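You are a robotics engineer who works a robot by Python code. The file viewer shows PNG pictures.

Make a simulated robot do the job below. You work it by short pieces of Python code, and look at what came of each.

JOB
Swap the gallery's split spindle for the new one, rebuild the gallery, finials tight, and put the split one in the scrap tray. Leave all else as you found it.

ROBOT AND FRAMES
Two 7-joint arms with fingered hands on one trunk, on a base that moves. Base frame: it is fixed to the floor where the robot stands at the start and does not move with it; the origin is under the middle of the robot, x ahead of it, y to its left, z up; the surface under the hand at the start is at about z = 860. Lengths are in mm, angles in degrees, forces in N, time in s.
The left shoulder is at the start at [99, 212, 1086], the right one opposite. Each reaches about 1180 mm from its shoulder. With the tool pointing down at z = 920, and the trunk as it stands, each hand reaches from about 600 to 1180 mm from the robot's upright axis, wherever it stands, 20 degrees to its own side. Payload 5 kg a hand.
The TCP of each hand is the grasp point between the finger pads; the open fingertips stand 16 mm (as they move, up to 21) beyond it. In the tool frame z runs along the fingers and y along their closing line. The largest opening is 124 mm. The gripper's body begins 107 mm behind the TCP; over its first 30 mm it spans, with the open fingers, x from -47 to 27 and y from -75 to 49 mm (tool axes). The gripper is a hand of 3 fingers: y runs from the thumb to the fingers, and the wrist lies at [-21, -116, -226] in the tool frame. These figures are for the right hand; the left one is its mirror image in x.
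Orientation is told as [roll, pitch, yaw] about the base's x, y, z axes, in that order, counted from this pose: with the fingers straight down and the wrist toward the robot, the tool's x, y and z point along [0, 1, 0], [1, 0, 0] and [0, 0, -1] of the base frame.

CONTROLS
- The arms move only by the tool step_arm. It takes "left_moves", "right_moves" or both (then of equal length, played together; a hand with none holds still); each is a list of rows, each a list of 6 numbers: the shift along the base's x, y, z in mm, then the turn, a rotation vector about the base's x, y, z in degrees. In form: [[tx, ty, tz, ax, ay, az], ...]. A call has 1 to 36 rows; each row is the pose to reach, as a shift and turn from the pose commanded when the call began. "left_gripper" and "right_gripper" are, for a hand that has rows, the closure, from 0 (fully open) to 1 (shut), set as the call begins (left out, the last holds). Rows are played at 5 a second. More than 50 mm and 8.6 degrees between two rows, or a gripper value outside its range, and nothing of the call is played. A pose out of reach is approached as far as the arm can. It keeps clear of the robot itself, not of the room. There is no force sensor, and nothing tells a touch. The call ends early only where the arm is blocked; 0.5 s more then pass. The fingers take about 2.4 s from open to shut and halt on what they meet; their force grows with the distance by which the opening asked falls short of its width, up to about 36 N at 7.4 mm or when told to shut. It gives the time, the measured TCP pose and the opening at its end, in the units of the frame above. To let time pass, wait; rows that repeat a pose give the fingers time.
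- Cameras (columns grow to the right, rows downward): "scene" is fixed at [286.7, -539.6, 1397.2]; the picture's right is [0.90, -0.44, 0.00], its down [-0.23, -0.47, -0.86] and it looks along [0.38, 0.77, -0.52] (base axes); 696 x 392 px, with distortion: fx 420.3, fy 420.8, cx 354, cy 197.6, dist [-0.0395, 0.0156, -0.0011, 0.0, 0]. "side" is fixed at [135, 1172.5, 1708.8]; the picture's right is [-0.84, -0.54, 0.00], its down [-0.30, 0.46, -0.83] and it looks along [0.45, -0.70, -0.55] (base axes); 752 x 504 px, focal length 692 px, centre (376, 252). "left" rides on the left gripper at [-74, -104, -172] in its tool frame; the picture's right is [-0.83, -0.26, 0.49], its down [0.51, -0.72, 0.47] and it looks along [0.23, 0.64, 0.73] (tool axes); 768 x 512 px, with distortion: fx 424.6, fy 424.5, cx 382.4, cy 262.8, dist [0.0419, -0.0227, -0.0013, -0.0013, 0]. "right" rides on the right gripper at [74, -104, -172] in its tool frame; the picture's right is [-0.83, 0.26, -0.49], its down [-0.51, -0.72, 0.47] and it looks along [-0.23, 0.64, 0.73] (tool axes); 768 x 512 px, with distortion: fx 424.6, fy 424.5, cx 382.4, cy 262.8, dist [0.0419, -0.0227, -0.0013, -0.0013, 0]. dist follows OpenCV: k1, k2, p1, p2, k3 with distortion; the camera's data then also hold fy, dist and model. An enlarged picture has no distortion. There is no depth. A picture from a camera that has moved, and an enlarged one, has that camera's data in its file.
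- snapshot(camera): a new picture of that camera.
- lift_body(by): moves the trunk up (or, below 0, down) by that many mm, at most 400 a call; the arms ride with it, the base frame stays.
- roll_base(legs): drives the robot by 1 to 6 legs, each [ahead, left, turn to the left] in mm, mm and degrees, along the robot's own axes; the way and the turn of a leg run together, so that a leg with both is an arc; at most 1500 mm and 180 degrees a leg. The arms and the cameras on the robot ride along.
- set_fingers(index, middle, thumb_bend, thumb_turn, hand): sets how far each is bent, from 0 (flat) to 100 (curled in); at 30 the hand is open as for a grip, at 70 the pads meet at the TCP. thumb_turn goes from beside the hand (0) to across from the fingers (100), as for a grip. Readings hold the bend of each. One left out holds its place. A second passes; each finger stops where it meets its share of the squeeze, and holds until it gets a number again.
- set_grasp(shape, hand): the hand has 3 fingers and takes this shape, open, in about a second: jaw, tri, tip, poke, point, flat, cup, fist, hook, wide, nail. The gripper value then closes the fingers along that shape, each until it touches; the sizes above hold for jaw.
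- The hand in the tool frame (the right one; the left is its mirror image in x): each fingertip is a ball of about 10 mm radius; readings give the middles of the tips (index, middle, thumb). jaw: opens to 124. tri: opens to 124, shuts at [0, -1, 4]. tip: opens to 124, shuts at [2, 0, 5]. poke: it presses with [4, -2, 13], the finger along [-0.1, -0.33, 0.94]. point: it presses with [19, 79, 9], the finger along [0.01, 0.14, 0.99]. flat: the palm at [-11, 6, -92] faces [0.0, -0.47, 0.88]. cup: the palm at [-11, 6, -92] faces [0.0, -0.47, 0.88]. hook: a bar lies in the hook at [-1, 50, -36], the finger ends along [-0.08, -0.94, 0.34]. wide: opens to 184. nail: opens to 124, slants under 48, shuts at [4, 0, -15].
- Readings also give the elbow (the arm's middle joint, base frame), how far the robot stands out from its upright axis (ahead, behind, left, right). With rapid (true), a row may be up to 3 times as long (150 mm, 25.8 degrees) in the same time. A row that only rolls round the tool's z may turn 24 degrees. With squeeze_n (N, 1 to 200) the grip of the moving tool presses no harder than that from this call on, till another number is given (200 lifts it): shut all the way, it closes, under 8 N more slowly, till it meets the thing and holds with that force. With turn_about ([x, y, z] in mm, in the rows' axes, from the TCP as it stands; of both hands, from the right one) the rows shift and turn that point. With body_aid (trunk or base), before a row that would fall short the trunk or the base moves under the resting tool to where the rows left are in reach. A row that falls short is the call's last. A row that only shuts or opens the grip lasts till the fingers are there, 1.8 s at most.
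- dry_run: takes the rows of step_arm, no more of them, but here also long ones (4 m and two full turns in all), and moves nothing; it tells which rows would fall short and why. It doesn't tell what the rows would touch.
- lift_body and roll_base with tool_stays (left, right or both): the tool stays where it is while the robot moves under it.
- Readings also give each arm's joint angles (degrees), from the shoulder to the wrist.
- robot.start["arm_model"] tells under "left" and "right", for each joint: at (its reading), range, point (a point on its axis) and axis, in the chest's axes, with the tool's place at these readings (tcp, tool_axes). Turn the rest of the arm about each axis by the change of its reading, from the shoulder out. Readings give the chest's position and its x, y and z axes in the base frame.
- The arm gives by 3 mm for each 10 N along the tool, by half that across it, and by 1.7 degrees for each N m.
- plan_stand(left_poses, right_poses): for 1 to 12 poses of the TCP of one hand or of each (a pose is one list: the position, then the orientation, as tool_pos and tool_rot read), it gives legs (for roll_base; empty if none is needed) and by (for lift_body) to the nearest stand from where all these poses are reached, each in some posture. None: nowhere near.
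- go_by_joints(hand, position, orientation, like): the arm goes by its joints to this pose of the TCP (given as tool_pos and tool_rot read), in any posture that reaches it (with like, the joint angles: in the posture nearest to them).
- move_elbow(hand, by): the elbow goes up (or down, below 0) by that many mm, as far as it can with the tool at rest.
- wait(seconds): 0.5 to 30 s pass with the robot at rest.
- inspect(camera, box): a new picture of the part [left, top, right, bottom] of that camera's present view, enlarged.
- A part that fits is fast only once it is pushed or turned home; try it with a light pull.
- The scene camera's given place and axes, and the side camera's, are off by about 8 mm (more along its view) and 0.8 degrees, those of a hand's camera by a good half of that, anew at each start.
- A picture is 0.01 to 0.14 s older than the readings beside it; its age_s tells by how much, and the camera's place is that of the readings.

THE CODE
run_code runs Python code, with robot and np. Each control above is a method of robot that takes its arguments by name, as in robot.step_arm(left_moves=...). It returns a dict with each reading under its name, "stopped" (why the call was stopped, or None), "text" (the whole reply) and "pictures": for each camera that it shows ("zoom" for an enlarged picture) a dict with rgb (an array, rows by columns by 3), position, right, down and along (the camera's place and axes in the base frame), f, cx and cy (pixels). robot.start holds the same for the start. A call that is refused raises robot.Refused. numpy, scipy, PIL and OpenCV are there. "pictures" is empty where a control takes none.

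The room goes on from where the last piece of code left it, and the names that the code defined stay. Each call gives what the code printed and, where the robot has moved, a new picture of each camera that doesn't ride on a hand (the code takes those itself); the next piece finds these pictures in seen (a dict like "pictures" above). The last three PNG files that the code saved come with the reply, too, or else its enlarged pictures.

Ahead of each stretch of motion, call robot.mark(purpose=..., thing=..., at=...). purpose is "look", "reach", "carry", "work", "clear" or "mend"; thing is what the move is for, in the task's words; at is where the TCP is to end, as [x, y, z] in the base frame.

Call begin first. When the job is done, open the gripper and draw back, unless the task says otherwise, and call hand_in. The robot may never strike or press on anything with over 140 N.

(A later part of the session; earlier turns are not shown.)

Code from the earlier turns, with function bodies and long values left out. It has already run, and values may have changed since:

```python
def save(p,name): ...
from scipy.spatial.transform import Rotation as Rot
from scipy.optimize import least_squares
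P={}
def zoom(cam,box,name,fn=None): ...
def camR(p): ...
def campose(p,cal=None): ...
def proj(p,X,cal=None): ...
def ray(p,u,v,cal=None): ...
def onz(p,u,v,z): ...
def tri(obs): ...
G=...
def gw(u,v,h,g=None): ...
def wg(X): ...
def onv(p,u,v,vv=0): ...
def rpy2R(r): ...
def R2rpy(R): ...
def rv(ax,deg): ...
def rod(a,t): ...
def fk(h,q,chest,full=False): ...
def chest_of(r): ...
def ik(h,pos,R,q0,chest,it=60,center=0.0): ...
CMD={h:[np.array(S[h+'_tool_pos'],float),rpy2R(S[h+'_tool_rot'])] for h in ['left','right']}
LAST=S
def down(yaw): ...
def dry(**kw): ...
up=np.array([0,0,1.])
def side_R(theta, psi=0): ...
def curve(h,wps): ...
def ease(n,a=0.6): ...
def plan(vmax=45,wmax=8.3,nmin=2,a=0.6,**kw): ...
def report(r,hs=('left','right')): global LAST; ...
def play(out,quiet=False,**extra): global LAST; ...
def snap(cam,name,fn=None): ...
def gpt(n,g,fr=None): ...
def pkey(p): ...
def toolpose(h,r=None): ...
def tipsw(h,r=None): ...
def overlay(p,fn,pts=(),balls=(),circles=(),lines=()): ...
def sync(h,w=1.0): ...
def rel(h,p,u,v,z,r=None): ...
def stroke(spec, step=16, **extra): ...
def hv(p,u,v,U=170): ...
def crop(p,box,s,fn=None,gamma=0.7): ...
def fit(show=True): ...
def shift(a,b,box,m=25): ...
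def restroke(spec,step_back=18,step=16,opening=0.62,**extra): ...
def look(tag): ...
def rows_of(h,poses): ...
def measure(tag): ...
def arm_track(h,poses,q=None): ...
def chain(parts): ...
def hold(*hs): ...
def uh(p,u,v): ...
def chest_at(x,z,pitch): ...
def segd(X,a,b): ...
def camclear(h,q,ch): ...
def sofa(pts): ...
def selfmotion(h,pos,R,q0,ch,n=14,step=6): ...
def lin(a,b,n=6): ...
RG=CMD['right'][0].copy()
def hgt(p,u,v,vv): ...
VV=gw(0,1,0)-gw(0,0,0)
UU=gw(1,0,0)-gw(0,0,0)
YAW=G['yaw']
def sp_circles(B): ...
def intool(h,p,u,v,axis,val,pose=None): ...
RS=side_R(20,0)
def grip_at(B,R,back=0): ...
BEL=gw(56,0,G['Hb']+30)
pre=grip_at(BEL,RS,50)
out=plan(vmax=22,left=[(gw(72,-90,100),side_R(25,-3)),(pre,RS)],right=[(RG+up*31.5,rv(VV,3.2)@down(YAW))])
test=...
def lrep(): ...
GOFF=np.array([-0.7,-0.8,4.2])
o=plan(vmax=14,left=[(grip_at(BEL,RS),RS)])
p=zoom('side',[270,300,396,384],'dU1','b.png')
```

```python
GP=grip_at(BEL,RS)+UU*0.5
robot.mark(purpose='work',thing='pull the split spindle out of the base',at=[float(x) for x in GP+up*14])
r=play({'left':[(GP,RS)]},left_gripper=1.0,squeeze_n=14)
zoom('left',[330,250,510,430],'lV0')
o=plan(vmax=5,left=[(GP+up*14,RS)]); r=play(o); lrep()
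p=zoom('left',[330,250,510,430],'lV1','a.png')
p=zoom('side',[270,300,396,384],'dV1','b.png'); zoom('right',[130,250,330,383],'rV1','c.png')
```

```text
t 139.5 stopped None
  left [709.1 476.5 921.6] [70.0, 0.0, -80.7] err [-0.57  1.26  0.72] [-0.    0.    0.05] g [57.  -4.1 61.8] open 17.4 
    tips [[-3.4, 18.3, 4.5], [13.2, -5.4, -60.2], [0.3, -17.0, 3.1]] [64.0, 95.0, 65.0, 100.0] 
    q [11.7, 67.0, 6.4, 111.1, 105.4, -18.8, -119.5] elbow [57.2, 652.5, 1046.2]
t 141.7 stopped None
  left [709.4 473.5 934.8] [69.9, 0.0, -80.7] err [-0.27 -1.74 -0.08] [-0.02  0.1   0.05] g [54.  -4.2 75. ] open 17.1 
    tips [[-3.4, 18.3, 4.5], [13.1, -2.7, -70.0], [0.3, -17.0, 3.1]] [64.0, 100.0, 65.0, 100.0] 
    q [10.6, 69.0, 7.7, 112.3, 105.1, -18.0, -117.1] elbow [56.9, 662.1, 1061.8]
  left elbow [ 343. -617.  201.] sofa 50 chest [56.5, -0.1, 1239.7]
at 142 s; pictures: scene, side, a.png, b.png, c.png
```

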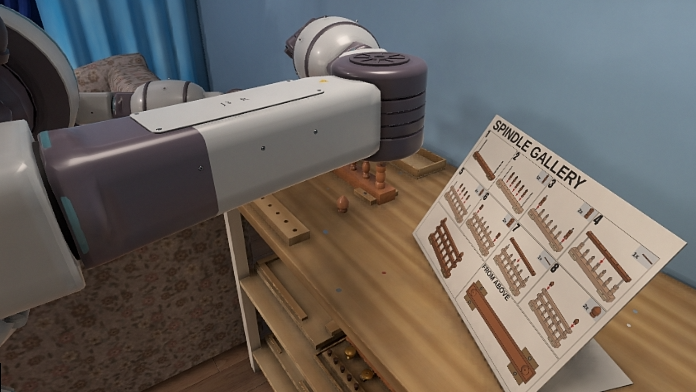

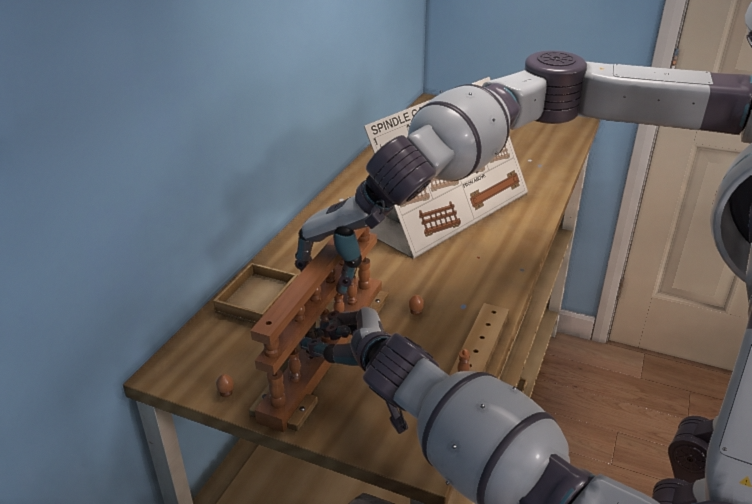

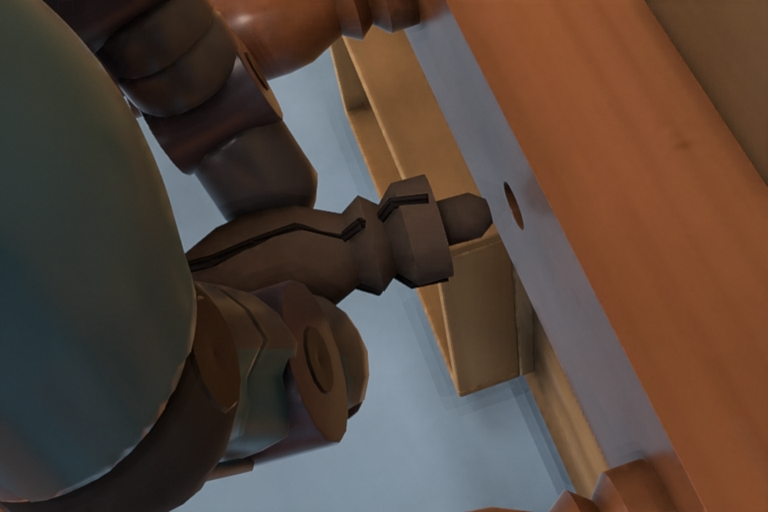

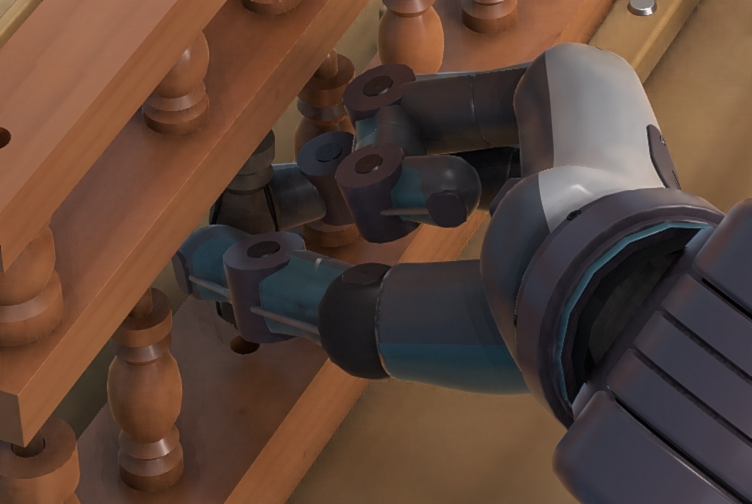

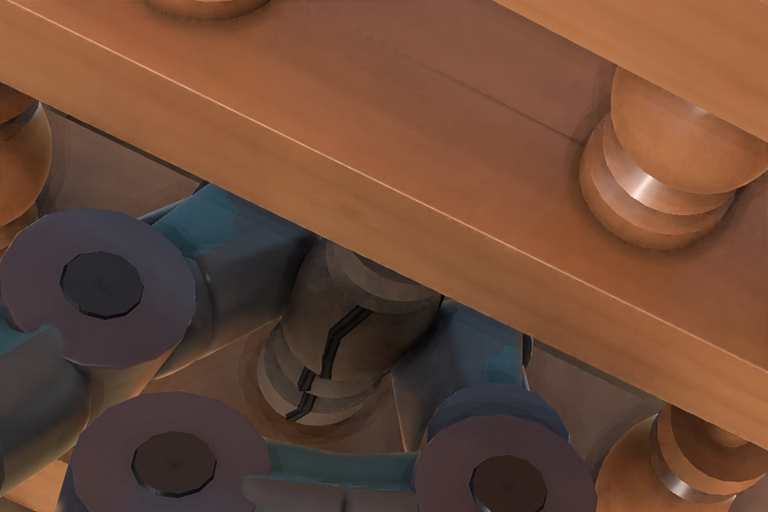

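```python
R3=side_R(20,-30); H3=gpt('hole 3',G); B3=H3+up*30
out=chain([dict(vmax=22,a=0.4,left=[(GP+up*14-VV*42,RS)]),dict(vmax=42,a=0.5,left=[(grip_at(gw(45,-100,108),side_R(20,-4)),side_R(20,-4)),(grip_at(gw(-45,-195,135),side_R(20,-18)),side_R(20,-18)),(grip_at(gw(-116,-251,108),R3),R3),(grip_at(B3+up*17,R3),R3)])])
out=plan(vmax=36,a=0.8,left=[(GP+up*14-VV*25,RS),(GP+up*14.5-VV*48,RS),(grip_at(gw(45,-100,108),side_R(20,-4)),side_R(20,-4)),(grip_at(gw(-45,-195,135),side_R(20,-18)),side_R(20,-18)),(grip_at(gw(-116,-251,108),R3),R3),(grip_at(B3+up*17,R3),R3)])
tr=arm_track('left',out['left'])
for (p_,R_),(q,e,pts) in zip(out['left'],tr): print(wg(p_).round(0),q.round(0),round(e,1),wg(pts[3]).round(0),round(sofa(pts)))
rr=dry(**out)
assert 'every row is in reach' in rr['text'] and min(sofa(t[2]) for t in tr)>5
robot.mark(purpose='carry',thing='the split spindle, to the rack',at=[float(x) for x in grip_at(B3,R3)])
r=play(out); lrep()
p=zoom('left',[330,250,510,430],'lW1'); overlay(p,'a.png',circles=[(H3,4.6)])
snap('left','lW','b.png')
p=zoom('scene',[240,170,320,240],'sW1'); overlay(p,'c.png',circles=[(H3,4.6)])
```

```text
[ 56. -11.  75.] [   9.   68.   10.  113.  105.  -18. -118.] 0.0 [ 343. -623.  198.] 48
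[ 56. -23.  75.] [   5.   68.   13.  114.  105.  -18. -117.] 0.0 [ 344. -634.  200.] 49
[ 56. -40.  75.] [   0.   67.   17.  117.  104.  -18. -117.] 0.0 [ 346. -651.  201.] 49
[ 55. -60.  78.] [  -4.   66.   22.  119.  104.  -19. -118.] 0.0 [ 344. -672.  195.] 46
[ 51. -81.  93.] [  -8.   64.   27.  122.  105.  -23. -118.] 0.0 [ 342. -692.  191.] 48
[  45. -103.  110.] [ -11.   62.   32.  125.  105.  -26. -118.] 0.0 [ 340. -710.  189.] 51
[  31. -126.  119.] [ -12.   60.   35.  127.  107.  -30. -120.] 0.0 [ 335. -725.  179.] 43
[  10. -150.  128.] [ -13.   58.   37.  130.  109.  -33. -122.] 0.0 [ 331. -736.  175.] 39
[ -15. -173.  134.] [ -14.   57.   37.  133.  110.  -35. -122.] 0.0 [ 329. -743.  173.] 37
[ -40. -195.  137.] [ -14.   57.   37.  135.  110.  -36. -123.] 0.0 [ 328. -748.  172.] 36
[ -65. -216.  135.] [ -14.   56.   36.  137.  112.  -37. -125.] 0.0 [ 326. -750.  168.] 33
[ -91. -236.  127.] [ -14.   56.   34.  139.  112.  -38. -127.] 0.0 [ 325. -751.  166.] 31
[-109. -250.  117.] [ -14.   56.   31.  140.  113.  -39. -130.] 0.0 [ 323. -749.  163.] 27
[-116. -256.  107.] [ -13.   56.   29.  139.  114.  -40. -133.] 0.0 [ 321. -748.  158.] 23
[-119. -258.   92.] [ -13.   55.   27.  139.  113.  -40. -135.] 0.0 [ 318. -751.  153.] 19
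[-120. -259.   78.] [ -13.   55.   25.  138.  113.  -39. -136.] 0.0 [ 315. -754.  148.] 15
[-121. -259.   69.] [ -12.   54.   24.  137.  113.  -39. -138.] 0.0 [ 313. -756.  145.] 12
every row is in reach
left fingertips at the last pose, as now bent (base frame): [[483.0, 242.0, 925.0], [428.0, 285.0, 967.0], [494.0, 274.0, 929.0]]
t 145.7 stopped None
  left [485.1 259.3 930.8] [70.4, -0.1, -110.8] err [-0.72 -0.81  1.88] [-0.24 -0.34 -0.05] g [-121.3 -260.1   71. ] open 17.1 
    tips [[-3.4, 18.3, 4.5], [13.2, -2.9, -72.4], [-2.0, -16.4, 2.6]] [64.0, 100.0, 65.0, 100.0] 
    q [-12.7, 54.1, 23.9, 137.4, 113.3, -39.3, -138.1] elbow [-74.9, 607.9, 1005.2]
  left elbow [ 313. -758.  145.] sofa 12 chest [56.5, 0.0, 1239.4]
at 146 s; pictures: scene, side, a.png, b.png, c.png
```

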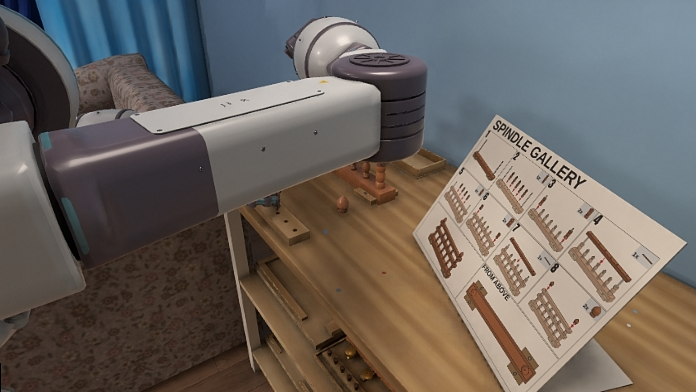

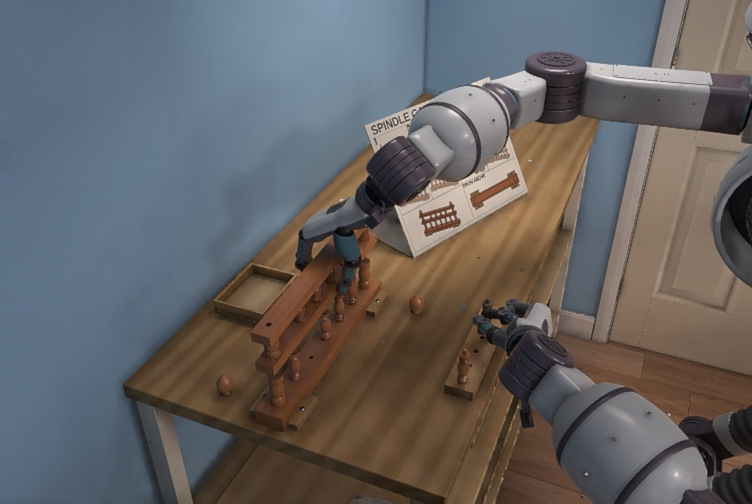

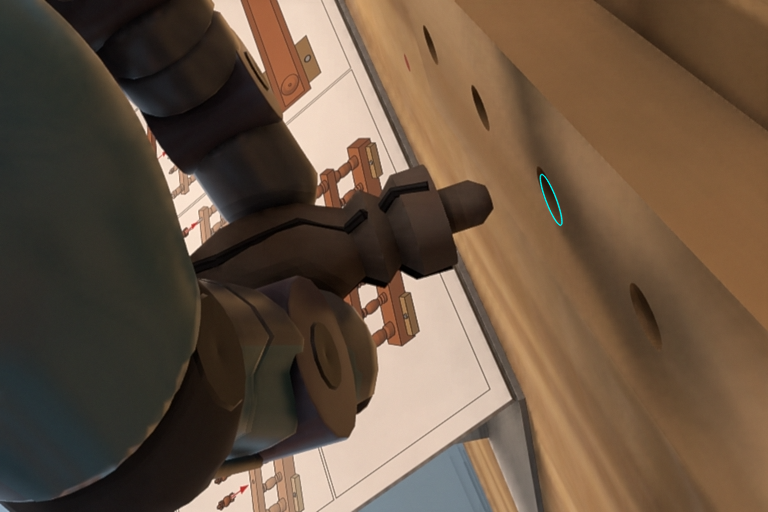

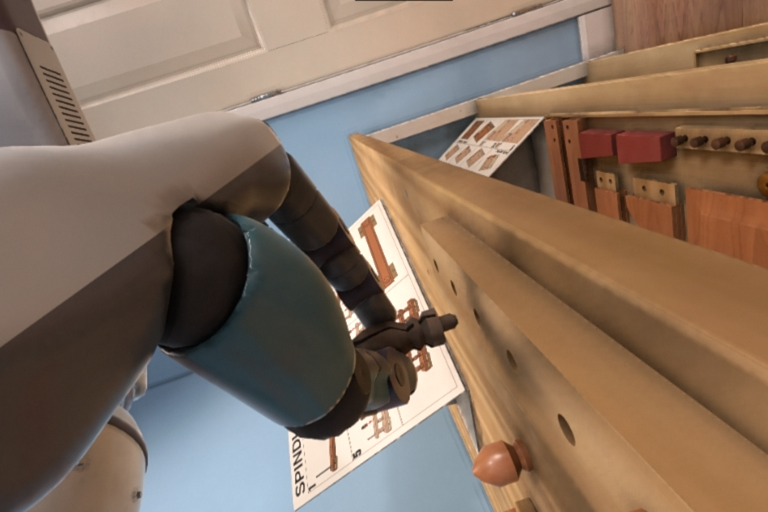

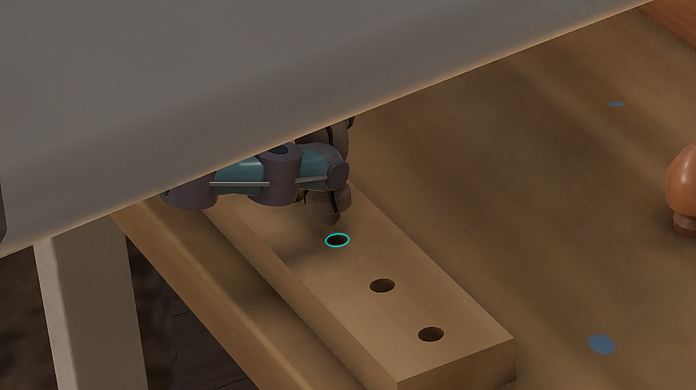

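```python
T,e=tri([('lW1',492,198),('sW1',332,223)]); Hh,e2=tri([('lW1',549,195),('sW1',337,240)])
print('tenon',wg(T),e,'hole',wg(Hh),e2,'model',wg(H3))
p=zoom('side',[440,280,550,353],'dW1'); overlay(p,'a.png',circles=sp_circles(gw(*(wg(T)*[1,1,1]+[0,0,9])))+sp_circles(gw(G['ru'],G['rv'],G['rh'])))
zoom('left',[330,250,510,430],'lW2'); print('creep',shift('lW1','lW2',(385,165,495,275)))
zoom('scene',[258,185,298,225],'sW2','b.png')
```

```text
tenon [-124.   -258.06   29.7 ] [0.35, 0.35] hole [-122.52 -255.91   20.11] [0.21, 0.21] model [-121.81 -255.61   20.06]
creep (0.0, -0.0, 1.0)
at 146 s; pictures: a.png, b.png
```

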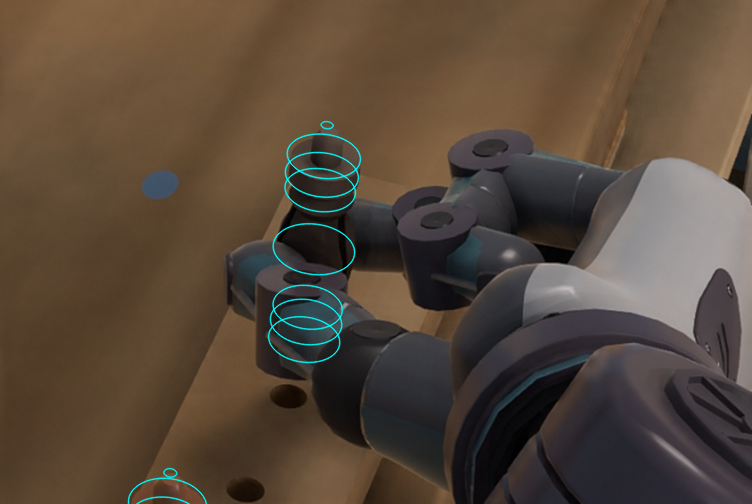

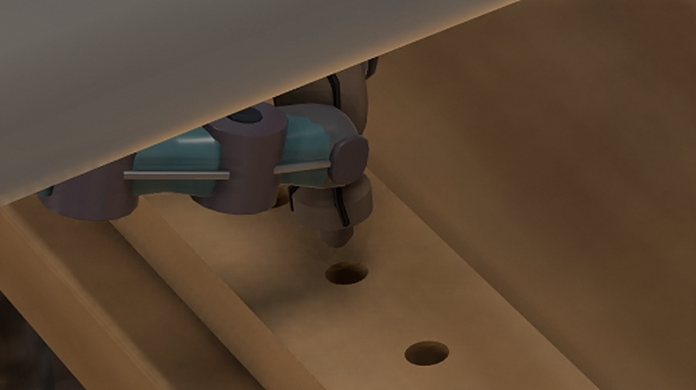

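```python
c=CMD['left'][0].copy(); d=Hh-T; d[2]=0
o={'left':[(c+d*0.7-up*2.5,R3),(c+d-up*6,R3),(c+d-up*9.5,R3),(c+d-up*13,R3),(c+d-up*16,R3),(c+d-up*18,R3)]}
r=play(o); lrep()
zoom('left',[330,250,510,430],'lX1','a.png'); zoom('scene',[258,185,298,225],'sX2','b.png')
```

```text
t 147.4 stopped None
  left [489.  260.3 912.5] [70.3, 0.0, -110.9] err [ 1.29 -1.62  1.58] [-0.11 -0.28 -0.15] g [-121.  -256.1   52.7] open 17.0 
    tips [[-3.4, 18.3, 4.5], [13.2, -2.9, -72.4], [-1.6, -17.4, 3.0]] [64.0, 100.0, 65.0, 100.0] 
    q [-11.4, 53.3, 21.3, 135.7, 112.9, -39.6, -140.1] elbow [-77.8, 602.5, 993.4]
  left elbow [ 308. -757.  136.] sofa 4 chest [56.4, 0.0, 1239.4]
at 147 s; pictures: scene, side, a.png, b.png
```

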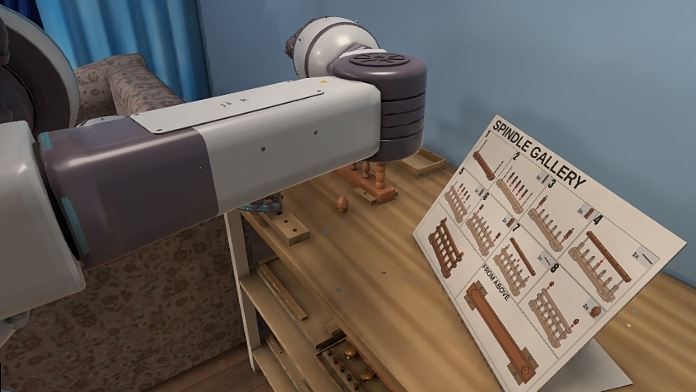

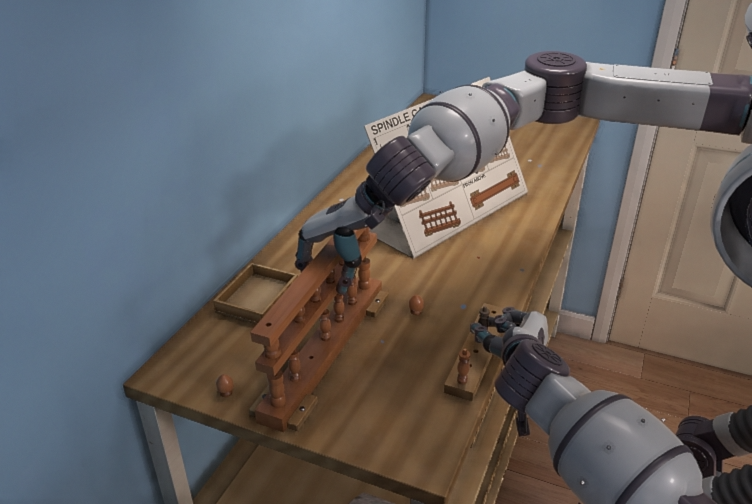

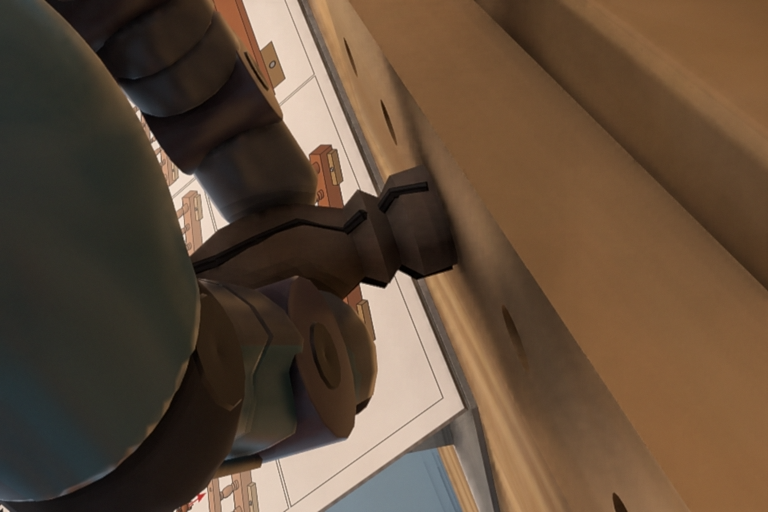

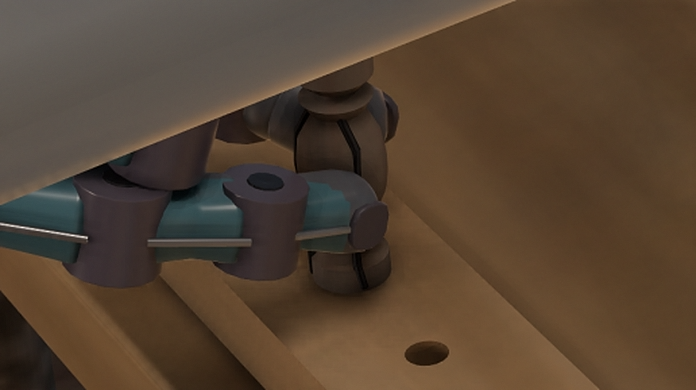

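```python
RN=side_R(20,-15); BN=gw(G['ru'],G['rv'],G['rh']+30)
def bp(u,v,h,psi): R=side_R(20,psi); return (grip_at(gw(u,v,h),R),R)
out=chain([hold('left'),dict(vmax=30,a=0.7,left=[bp(-107,-281,60,-30),bp(-75,-302,72,-27),bp(-20,-306,72,-19),(grip_at(BN,RN,36),RN)])])
tr=arm_track('left',out['left'])
for (p_,R_),(q,e,pts) in zip(out['left'],tr): print(wg(p_).round(0),q.round(0),round(e,1),wg(pts[3]).round(0),round(sofa(pts)))
rr=dry(**out)
assert 'every row is in reach' in rr['text'] and min(sofa(t[2]) for t in tr)>-15
robot.mark(purpose='reach',thing='the new spindle',at=[float(x) for x in grip_at(BN,RN)])
r=play(out,left_gripper=0.7); lrep()
p=zoom('left',[330,230,600,460],'lY1'); overlay(p,'a.png',circles=sp_circles(BN-up*30),balls=[(X,9) for X in tipsw('left')])
p=zoom('side',[420,290,570,400],'dY1'); overlay(p,'b.png',circles=sp_circles(BN-up*30))
```

```text
[-119. -257.   51.] [ -12.   53.   21.  136.  113.  -40. -140.] 0.0 [ 308. -758.  137.] 5
[-116. -267.   55.] [ -14.   52.   24.  137.  113.  -40. -140.] 0.0 [ 306. -771.  138.] 7
[-108. -282.   61.] [ -17.   51.   27.  138.  114.  -42. -141.] 0.0 [ 302. -792.  141.] 10
[ -92. -298.   70.] [ -21.   48.   33.  140.  115.  -44. -141.] 0.0 [ 293. -824.  144.] 16
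[ -67. -307.   74.] [ -24.   44.   37.  140.  116.  -45. -142.] 0.0 [ 281. -855.  146.] 22
[ -39. -311.   74.] [ -26.   41.   41.  140.  117.  -46. -143.] 0.0 [ 267. -883.  146.] 27
[ -15. -309.   74.] [ -28.   39.   43.  139.  117.  -45. -142.] 0.0 [ 258. -897.  146.] 31
[  -1. -300.   69.] [ -27.   39.   43.  138.  116.  -45. -142.] 0.0 [ 257. -897.  144.] 28
[   7. -292.   64.] [ -27.   39.   43.  137.  116.  -44. -142.] 0.0 [ 257. -894.  142.] 24
every row is in reach
left fingertips at the last pose, as now bent (base frame): [[435.0, 362.0, 921.0], [370.0, 390.0, 962.0], [437.0, 397.0, 923.0]]
t 150.6 stopped None
  left [433.8 380.7 924.9] [69.9, -0.2, -96.0] err [ 0.92 -0.06  0.67] [-0.19  0.12 -0.25] g [   6.7 -291.2   65.1] open 38.3 
    tips [[-0.9, 27.9, 4.7], [13.4, -4.0, -55.8], [-0.4, -29.6, 3.1]] [57.0, 93.0, 57.0, 100.0] 
    q [-26.4, 38.9, 42.4, 136.7, 116.0, -44.1, -141.9] elbow [-201.1, 529.2, 1002.6]
  left elbow [ 257. -892.  142.] sofa 25 chest [56.5, 0.2, 1242.1]
at 151 s; pictures: scene, side, a.png, b.png
```

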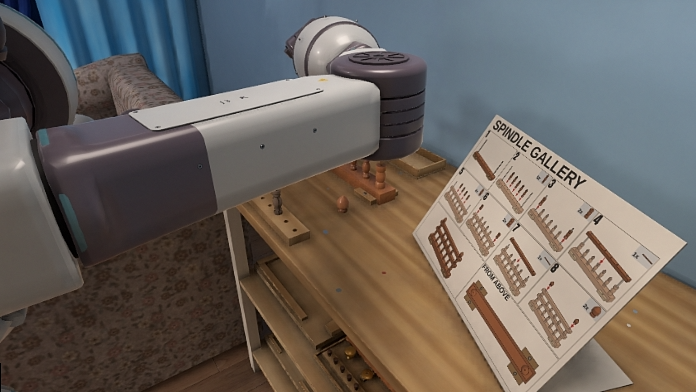

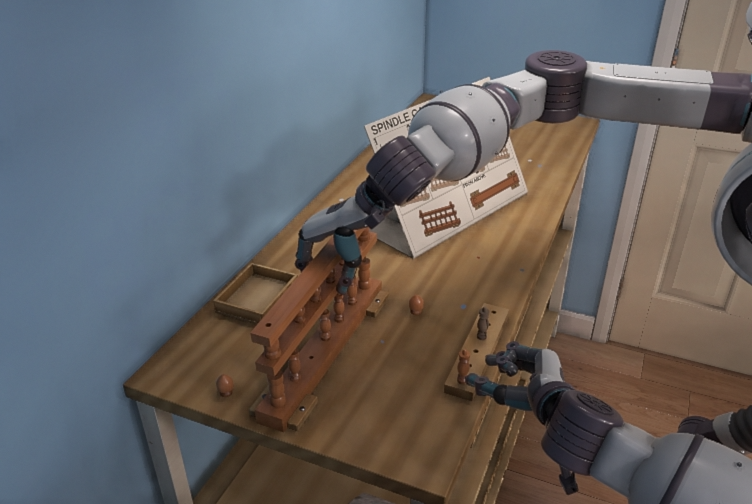

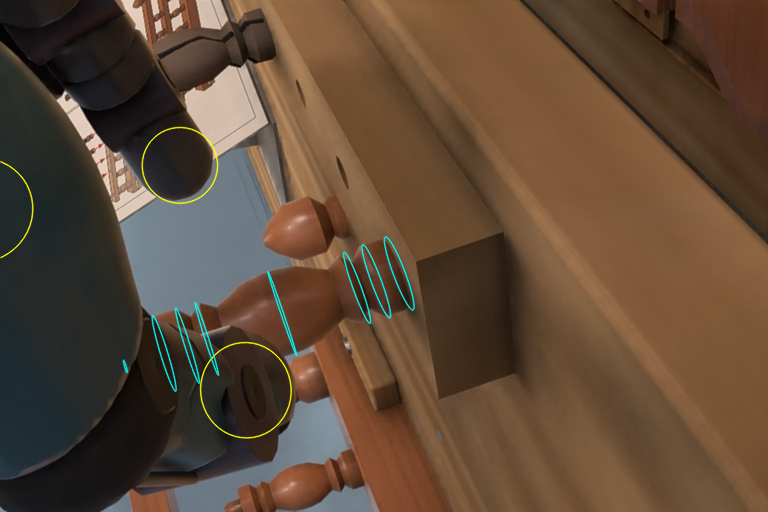

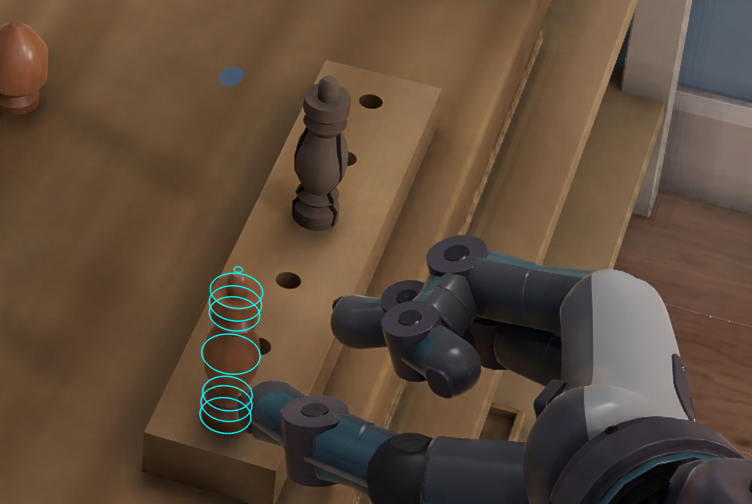

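```python
sync('left',0.4)
GN=grip_at(BN,RN)
o=plan(vmax=14,left=[(GN,RN)]); r=play(o,left_gripper=0.75)
print([wg(X).round(1) for X in tipsw('left')],wg(BN))
p=zoom('left',[330,250,510,430],'lZ0'); overlay(p,'a.png',circles=sp_circles(BN-up*30),balls=[(X,9) for X in tipsw('left')])
mid=(tipsw('left')[0]+tipsw('left')[2])/2
assert np.linalg.norm(mid-BN)<3
r=play({'left':[(GN,RN)]},left_gripper=1.0,squeeze_n=16)
zoom('left',[330,250,510,430],'lZ1','b.png')
```

```text
t 152.0 stopped None
  left [467.2 376.8 912.6] [70.2, 0.2, -95.9] err [ 0.66 -0.57  0.68] [ 0.18 -0.22 -0.15] g [  -2.5 -258.8   52.8] open 27.5 
    tips [[-2.3, 25.1, 6.0], [13.4, -4.0, -55.8], [-0.5, -26.5, 3.7]] [59.0, 93.0, 61.0, 100.0] 
    q [-22.4, 42.9, 37.6, 134.4, 113.6, -40.8, -140.3] elbow [-164.9, 552.3, 997.1]
[array([ -28. , -260.7,   48.6]), array([  13.8, -304.1,   84.4]), array([  22.2, -248.7,   51.2])] [  -2.   -255.62   50.06]
t 153.5 stopped None
  left [467.  376.5 912.7] [70.1, 0.2, -95.9] err [ 0.46 -0.87  0.78] [ 0.19 -0.12 -0.15] g [  -2.7 -259.1   52.9] open 15.4 
    tips [[-2.9, 15.8, 4.9], [13.1, -4.4, -64.8], [0.1, -18.3, 2.6]] [65.0, 97.0, 65.0, 100.0] 
    q [-22.5, 42.9, 37.6, 134.4, 113.6, -40.8, -140.3] elbow [-164.9, 552.3, 997.1]
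at 154 s; pictures: scene, side, a.png, b.png
```

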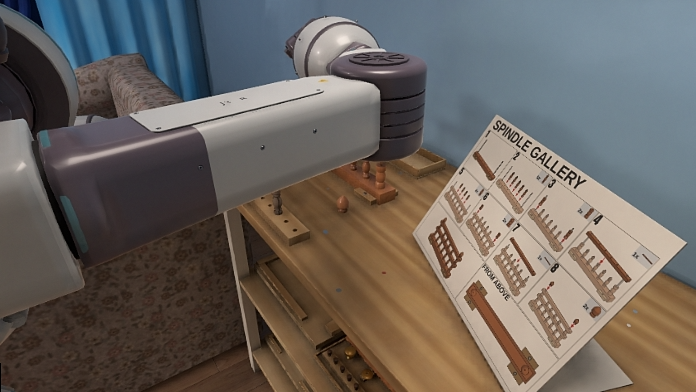

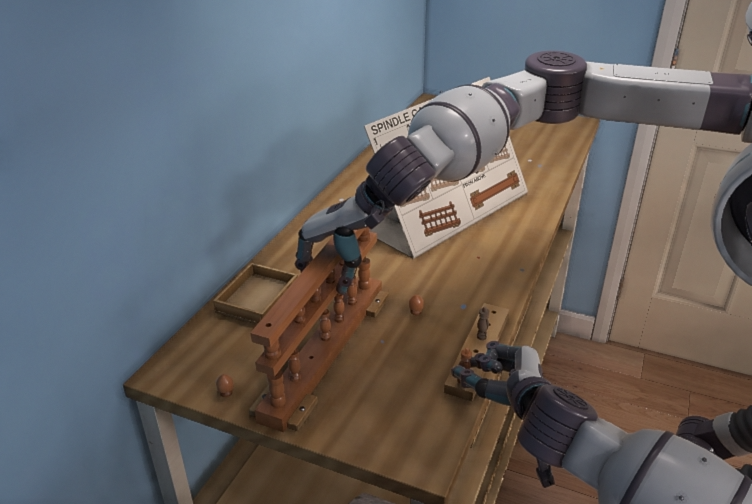

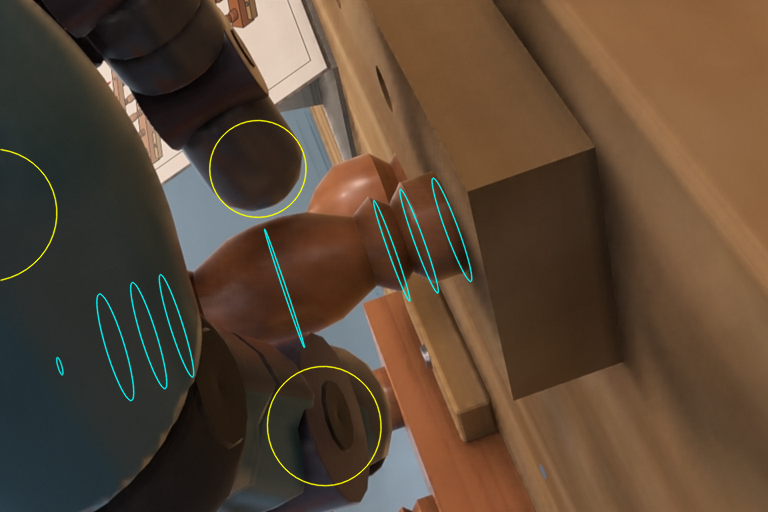

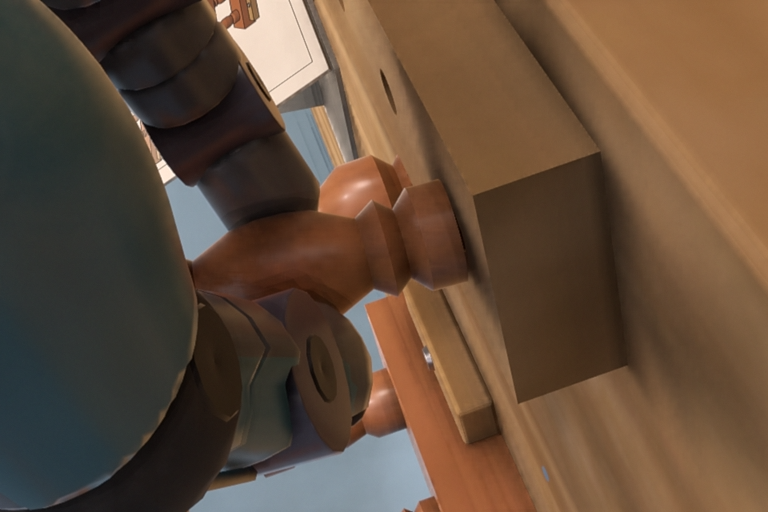

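```python
FRONT=grip_at(BEL+up*14-VV*42,RS)
o1={'left':[(GN+up*z,RN) for z in (3,8,14,22)],'fixed':1}
out=chain([o1,dict(vmax=38,a=0.45,left=[bp(5,-235,95,-13),bp(40,-140,98,-5),bp(55,-75,76,0),(FRONT,RS)])])
tr=arm_track('left',out['left'])
print([round(sofa(t[2])) for t in tr],[round(t[1],1) for t in tr])
assert min(sofa(t[2]) for t in tr)>-15
robot.mark(purpose='carry',thing='the new spindle',at=[float(x) for x in grip_at(BEL,RS)])
r=play(out); lrep()
B=BEL+up*14-VV*42
p=zoom('left',[330,250,510,430],'la1'); overlay(p,'a.png',circles=sp_circles(B-up*30),pts=[B-up*39])
p=zoom('side',[280,310,380,377],'da1'); overlay(p,'b.png',circles=sp_circles(B-up*30)[-2:]+[(gw(56,0,G['Hb']),4.6)],pts=[B-up*39])
p=zoom('right',[80,300,280,433],'ra1'); overlay(p,'c.png',circles=sp_circles(B-up*30)[-2:]+sp_circles(B-up*30)[:1]+[(gw(56,0,G['Hb']),4.6)])
```

```text
[14, 16, 18, 20, 24, 26, 30, 36, 46, 49, 53, 57, 59] [np.float64(0.0), np.float64(0.0), np.float64(0.1), np.float64(0.0), np.float64(0.0), np.float64(0.0), np.float64(0.0), np.float64(0.0), np.float64(0.0), np.float64(0.0), np.float64(0.0), np.float64(0.0), np.float64(0.0)]
t 156.6 stopped None
  left [669.1 466.9 935.7] [69.9, 0.0, -80.9] err [ 0.8  -1.08  0.82] [-0.02  0.1  -0.15] g [ 54.  -45.1  75.9] open 14.0 
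    tips [[-2.9, 15.8, 4.9], [13.9, -1.9, -70.8], [0.1, -18.3, 2.6]] [65.0, 100.0, 65.0, 100.0] 
    q [-3.4, 69.8, 18.2, 117.2, 108.8, -15.0, -120.1] elbow [20.4, 664.4, 1081.5]
  left elbow [ 353. -650.  222.] sofa 63 chest [56.8, 0.0, 1241.1]
at 157 s; pictures: scene, side, a.png, b.png, c.png
```

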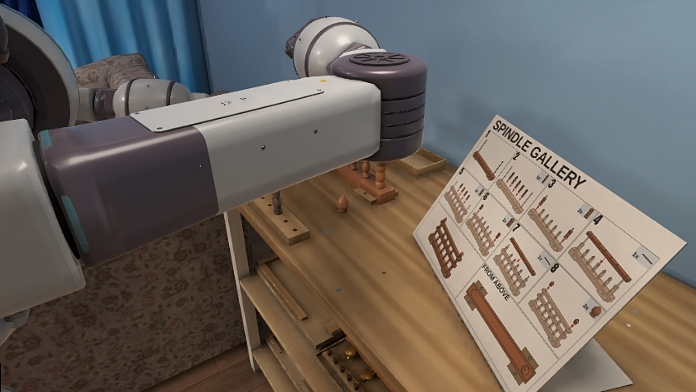

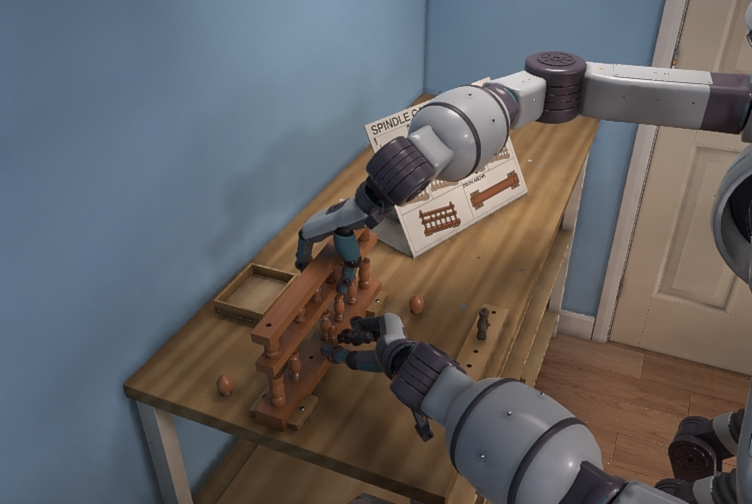

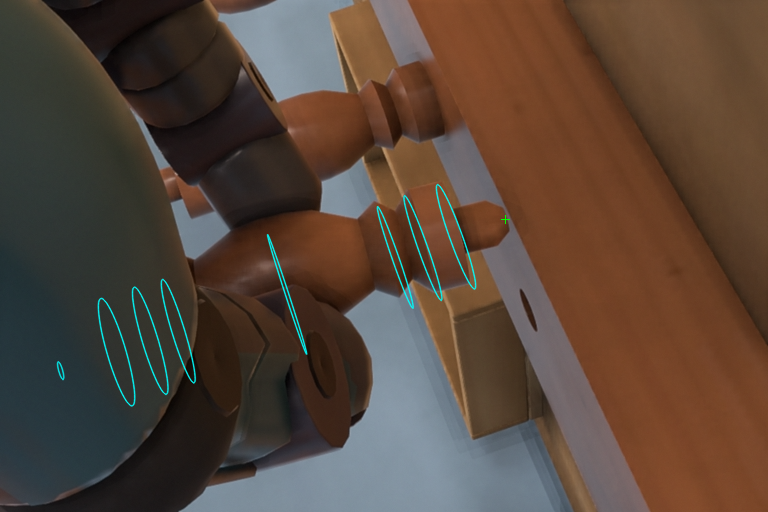

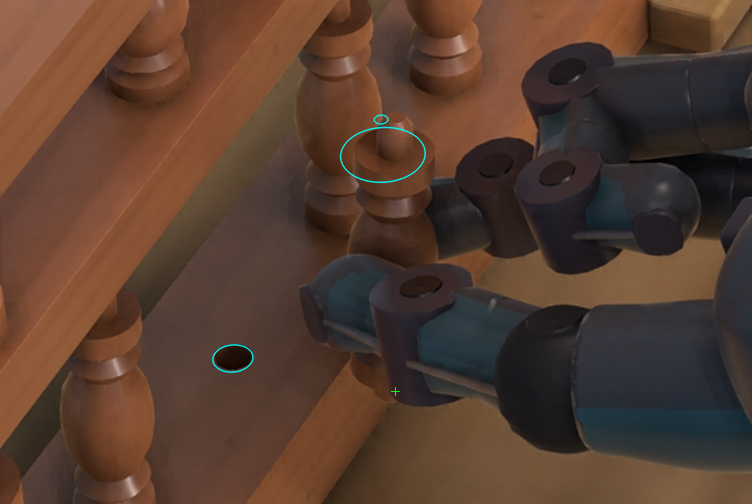

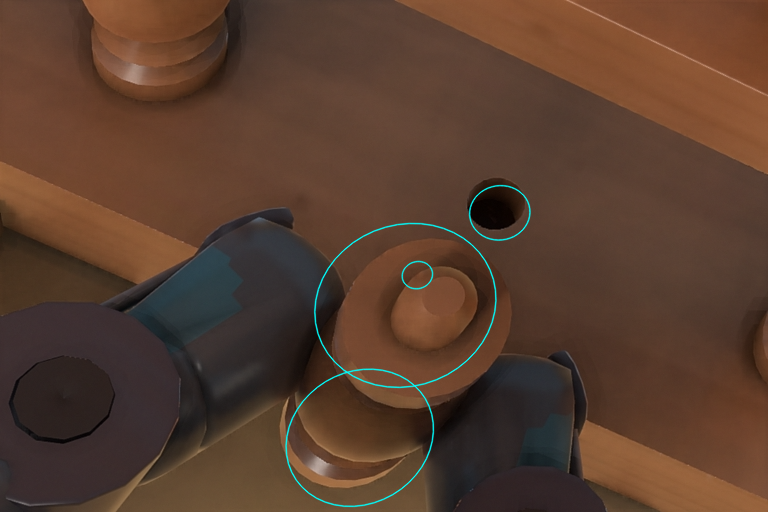

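```python
HOLE=gw(56,0,G['Hb'])
off={n:np.array(q)-proj(P[n],HOLE)[0] for n,q in [('la1',(528,310)),('da1',(233,358)),('ra1',(496,205))]}; print(off)
print('hole tri',wg(tri([('la1',528,310),('da1',233,358),('ra1',496,205)])[0]))
obs=[('ra1',40,(443,295),1),('da1',40,(397,122),1.5),('da1',31,(394,153),1.5),('ra1',31,(422,316),2),('la1',-39,(506,220),1),('la1',-30,(455,234),1.5),('la1',0,(287,280),4),('ra1',-30,(354,419),4)]
def f(x):
    a=np.array([x[3],x[4],1]); a/=np.linalg.norm(a)
    return np.concatenate([(proj(P[n],x[:3]+a*h)[0]+off[n]-q)/s for n,h,q,s in obs])
s=least_squares(f,np.r_[B,0,0]); x=s.x; a=np.array([x[3],x[4],1]); a/=np.linalg.norm(a)
print(s.fun.round(1)); C=x[:3]; print('belly',wg(C),'nominal',wg(B),'top',wg(C+a*40),'bottom',wg(C-a*39),'lean',np.degrees(np.arccos(a[2])))
AXS=a
```

```text
{'la1': array([-7.99, -7.31]), 'da1': array([0.62, 0.02]), 'ra1': array([-3.54, -7.1 ])}
hole tri [55.94 -0.35 29.91]
[-1.9  1.1 -2.8 -2.8 -1.1 -1.6  2.6  0.1  0.7  0.3  0.6 -0.4 -0.1 -0.7 -0.1  0.8]
belly [ 54.83 -41.82  71.74] nominal [ 55.98 -42.    73.02] top [ 52.05 -42.78 111.63] bottom [ 57.53 -40.89  32.84] lean 4.209831008529494
at 157 s; pictures: none, as the robot has not moved
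```

```python
ax=np.cross(AXS,up); Q=Rot.from_rotvec(ax/np.linalg.norm(ax)*np.arccos(AXS[2])*0.9).as_matrix()
tip=C-AXS*39; RI=Q@CMD['left'][1]; arm=Q@(tip-CMD['left'][0])
PI=HOLE+up*5-arm
o=plan(vmax=12,left=[(PI-VV*25,RI),(PI,RI)]); r=play(o); lrep()
B=HOLE+up*44
p=zoom('left',[330,250,510,430],'lb1'); overlay(p,'a.png',circles=sp_circles(B-up*30)[:1]+[(HOLE,4.6)],pts=[B-up*39])
p=zoom('side',[270,305,370,372],'db1'); overlay(p,'b.png',circles=sp_circles(B-up*30)[:1]+sp_circles(B-up*30)[-2:]+[(HOLE,4.6)])
p=zoom('right',[130,260,330,393],'rb1'); overlay(p,'c.png',circles=sp_circles(B-up*30)[:1]+[(HOLE,4.6)])
```

```text
t 158.1 stopped None
  left [709.4 474.7 935.9] [69.0, -3.3, -80.9] err [ 0.02 -1.09 -0.31] [ 0.32 -0.19 -0.18] g [55.2 -4.1 76.1] open 14.1 
    tips [[-2.9, 15.8, 4.9], [13.9, -1.9, -70.8], [-1.0, -18.5, 2.8]] [65.0, 100.0, 65.0, 100.0] 
    q [10.9, 68.8, 7.7, 111.2, 113.5, -18.3, -122.4] elbow [58.8, 657.6, 1058.3]
  left elbow [ 343. -616.  199.] sofa 48 chest [57.0, 0.5, 1240.0]
at 158 s; pictures: scene, side, a.png, b.png, c.png
```

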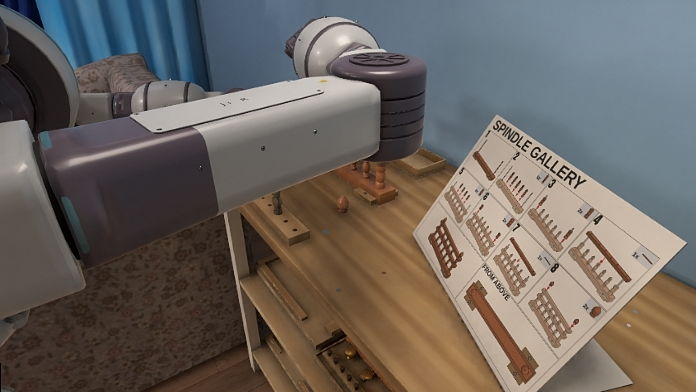

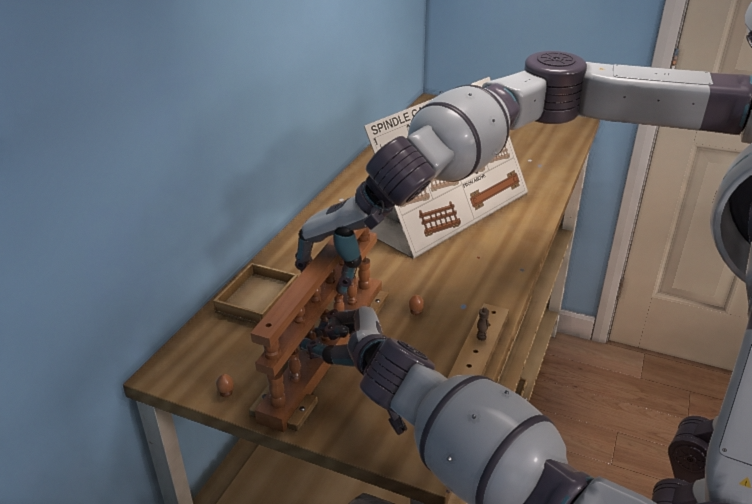

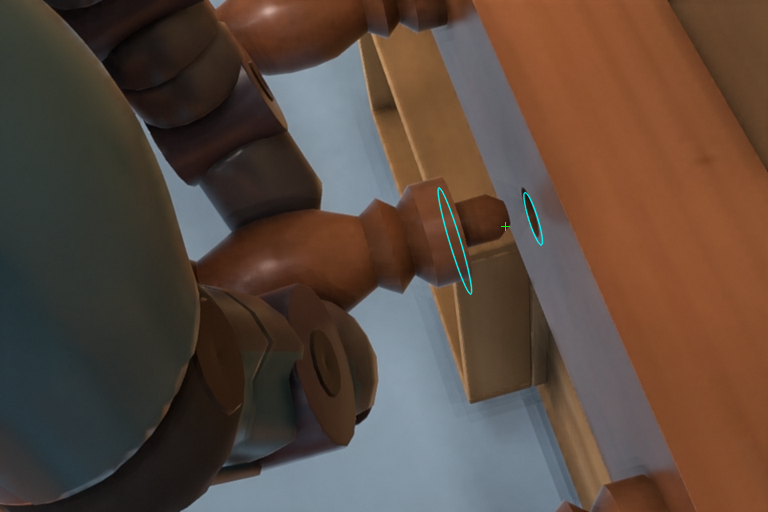

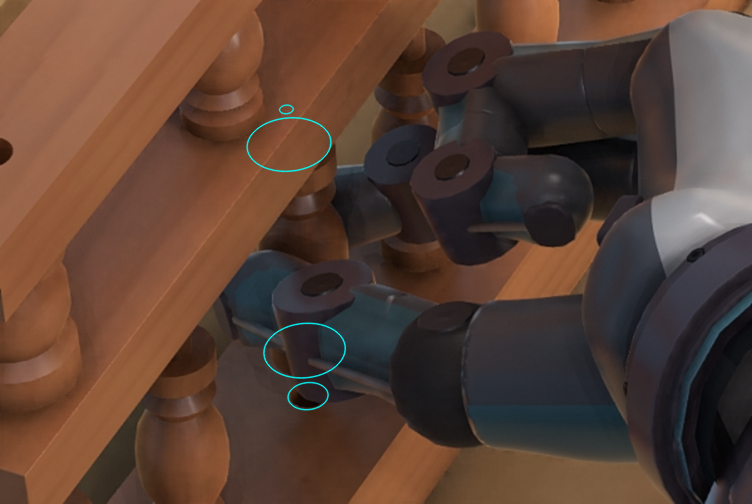

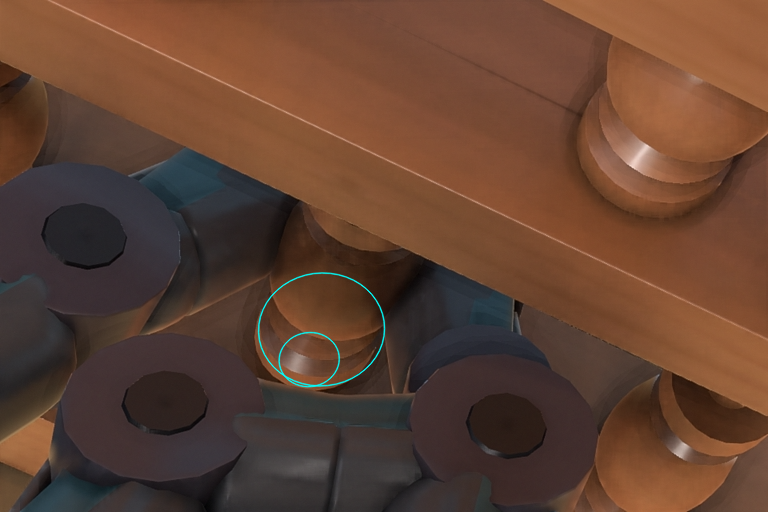

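```python
d=VV*0.9-UU*0.4
robot.mark(purpose='work',thing='seat the new spindle',at=[float(x) for x in PI+d-up*13.3])
r=play({'left':[(PI+d-up*z,RI) for z in (1.5,4.5,8,11,13.3)]})
p=zoom('left',[330,250,510,430],'lc1','a.png'); zoom('side',[270,305,370,372],'dc1','b.png'); zoom('right',[130,260,330,393],'rc1','c.png')
```

```text
t 159.3 stopped None
  left [709.5 473.9 923.3] [69.1, -3.5, -80.8] err [-0.83 -1.64  0.39] [ 0.13 -0.32 -0.07] g [54.4 -4.1 63.5] open 14.0 
    tips [[-2.8, 14.7, 5.2], [13.9, -1.9, -70.8], [-1.0, -18.5, 2.8]] [65.0, 100.0, 65.0, 100.0] 
    q [11.9, 67.2, 6.5, 110.5, 113.0, -18.8, -123.5] elbow [56.2, 654.3, 1046.0]
at 159 s; pictures: scene, side, a.png, b.png, c.png
```

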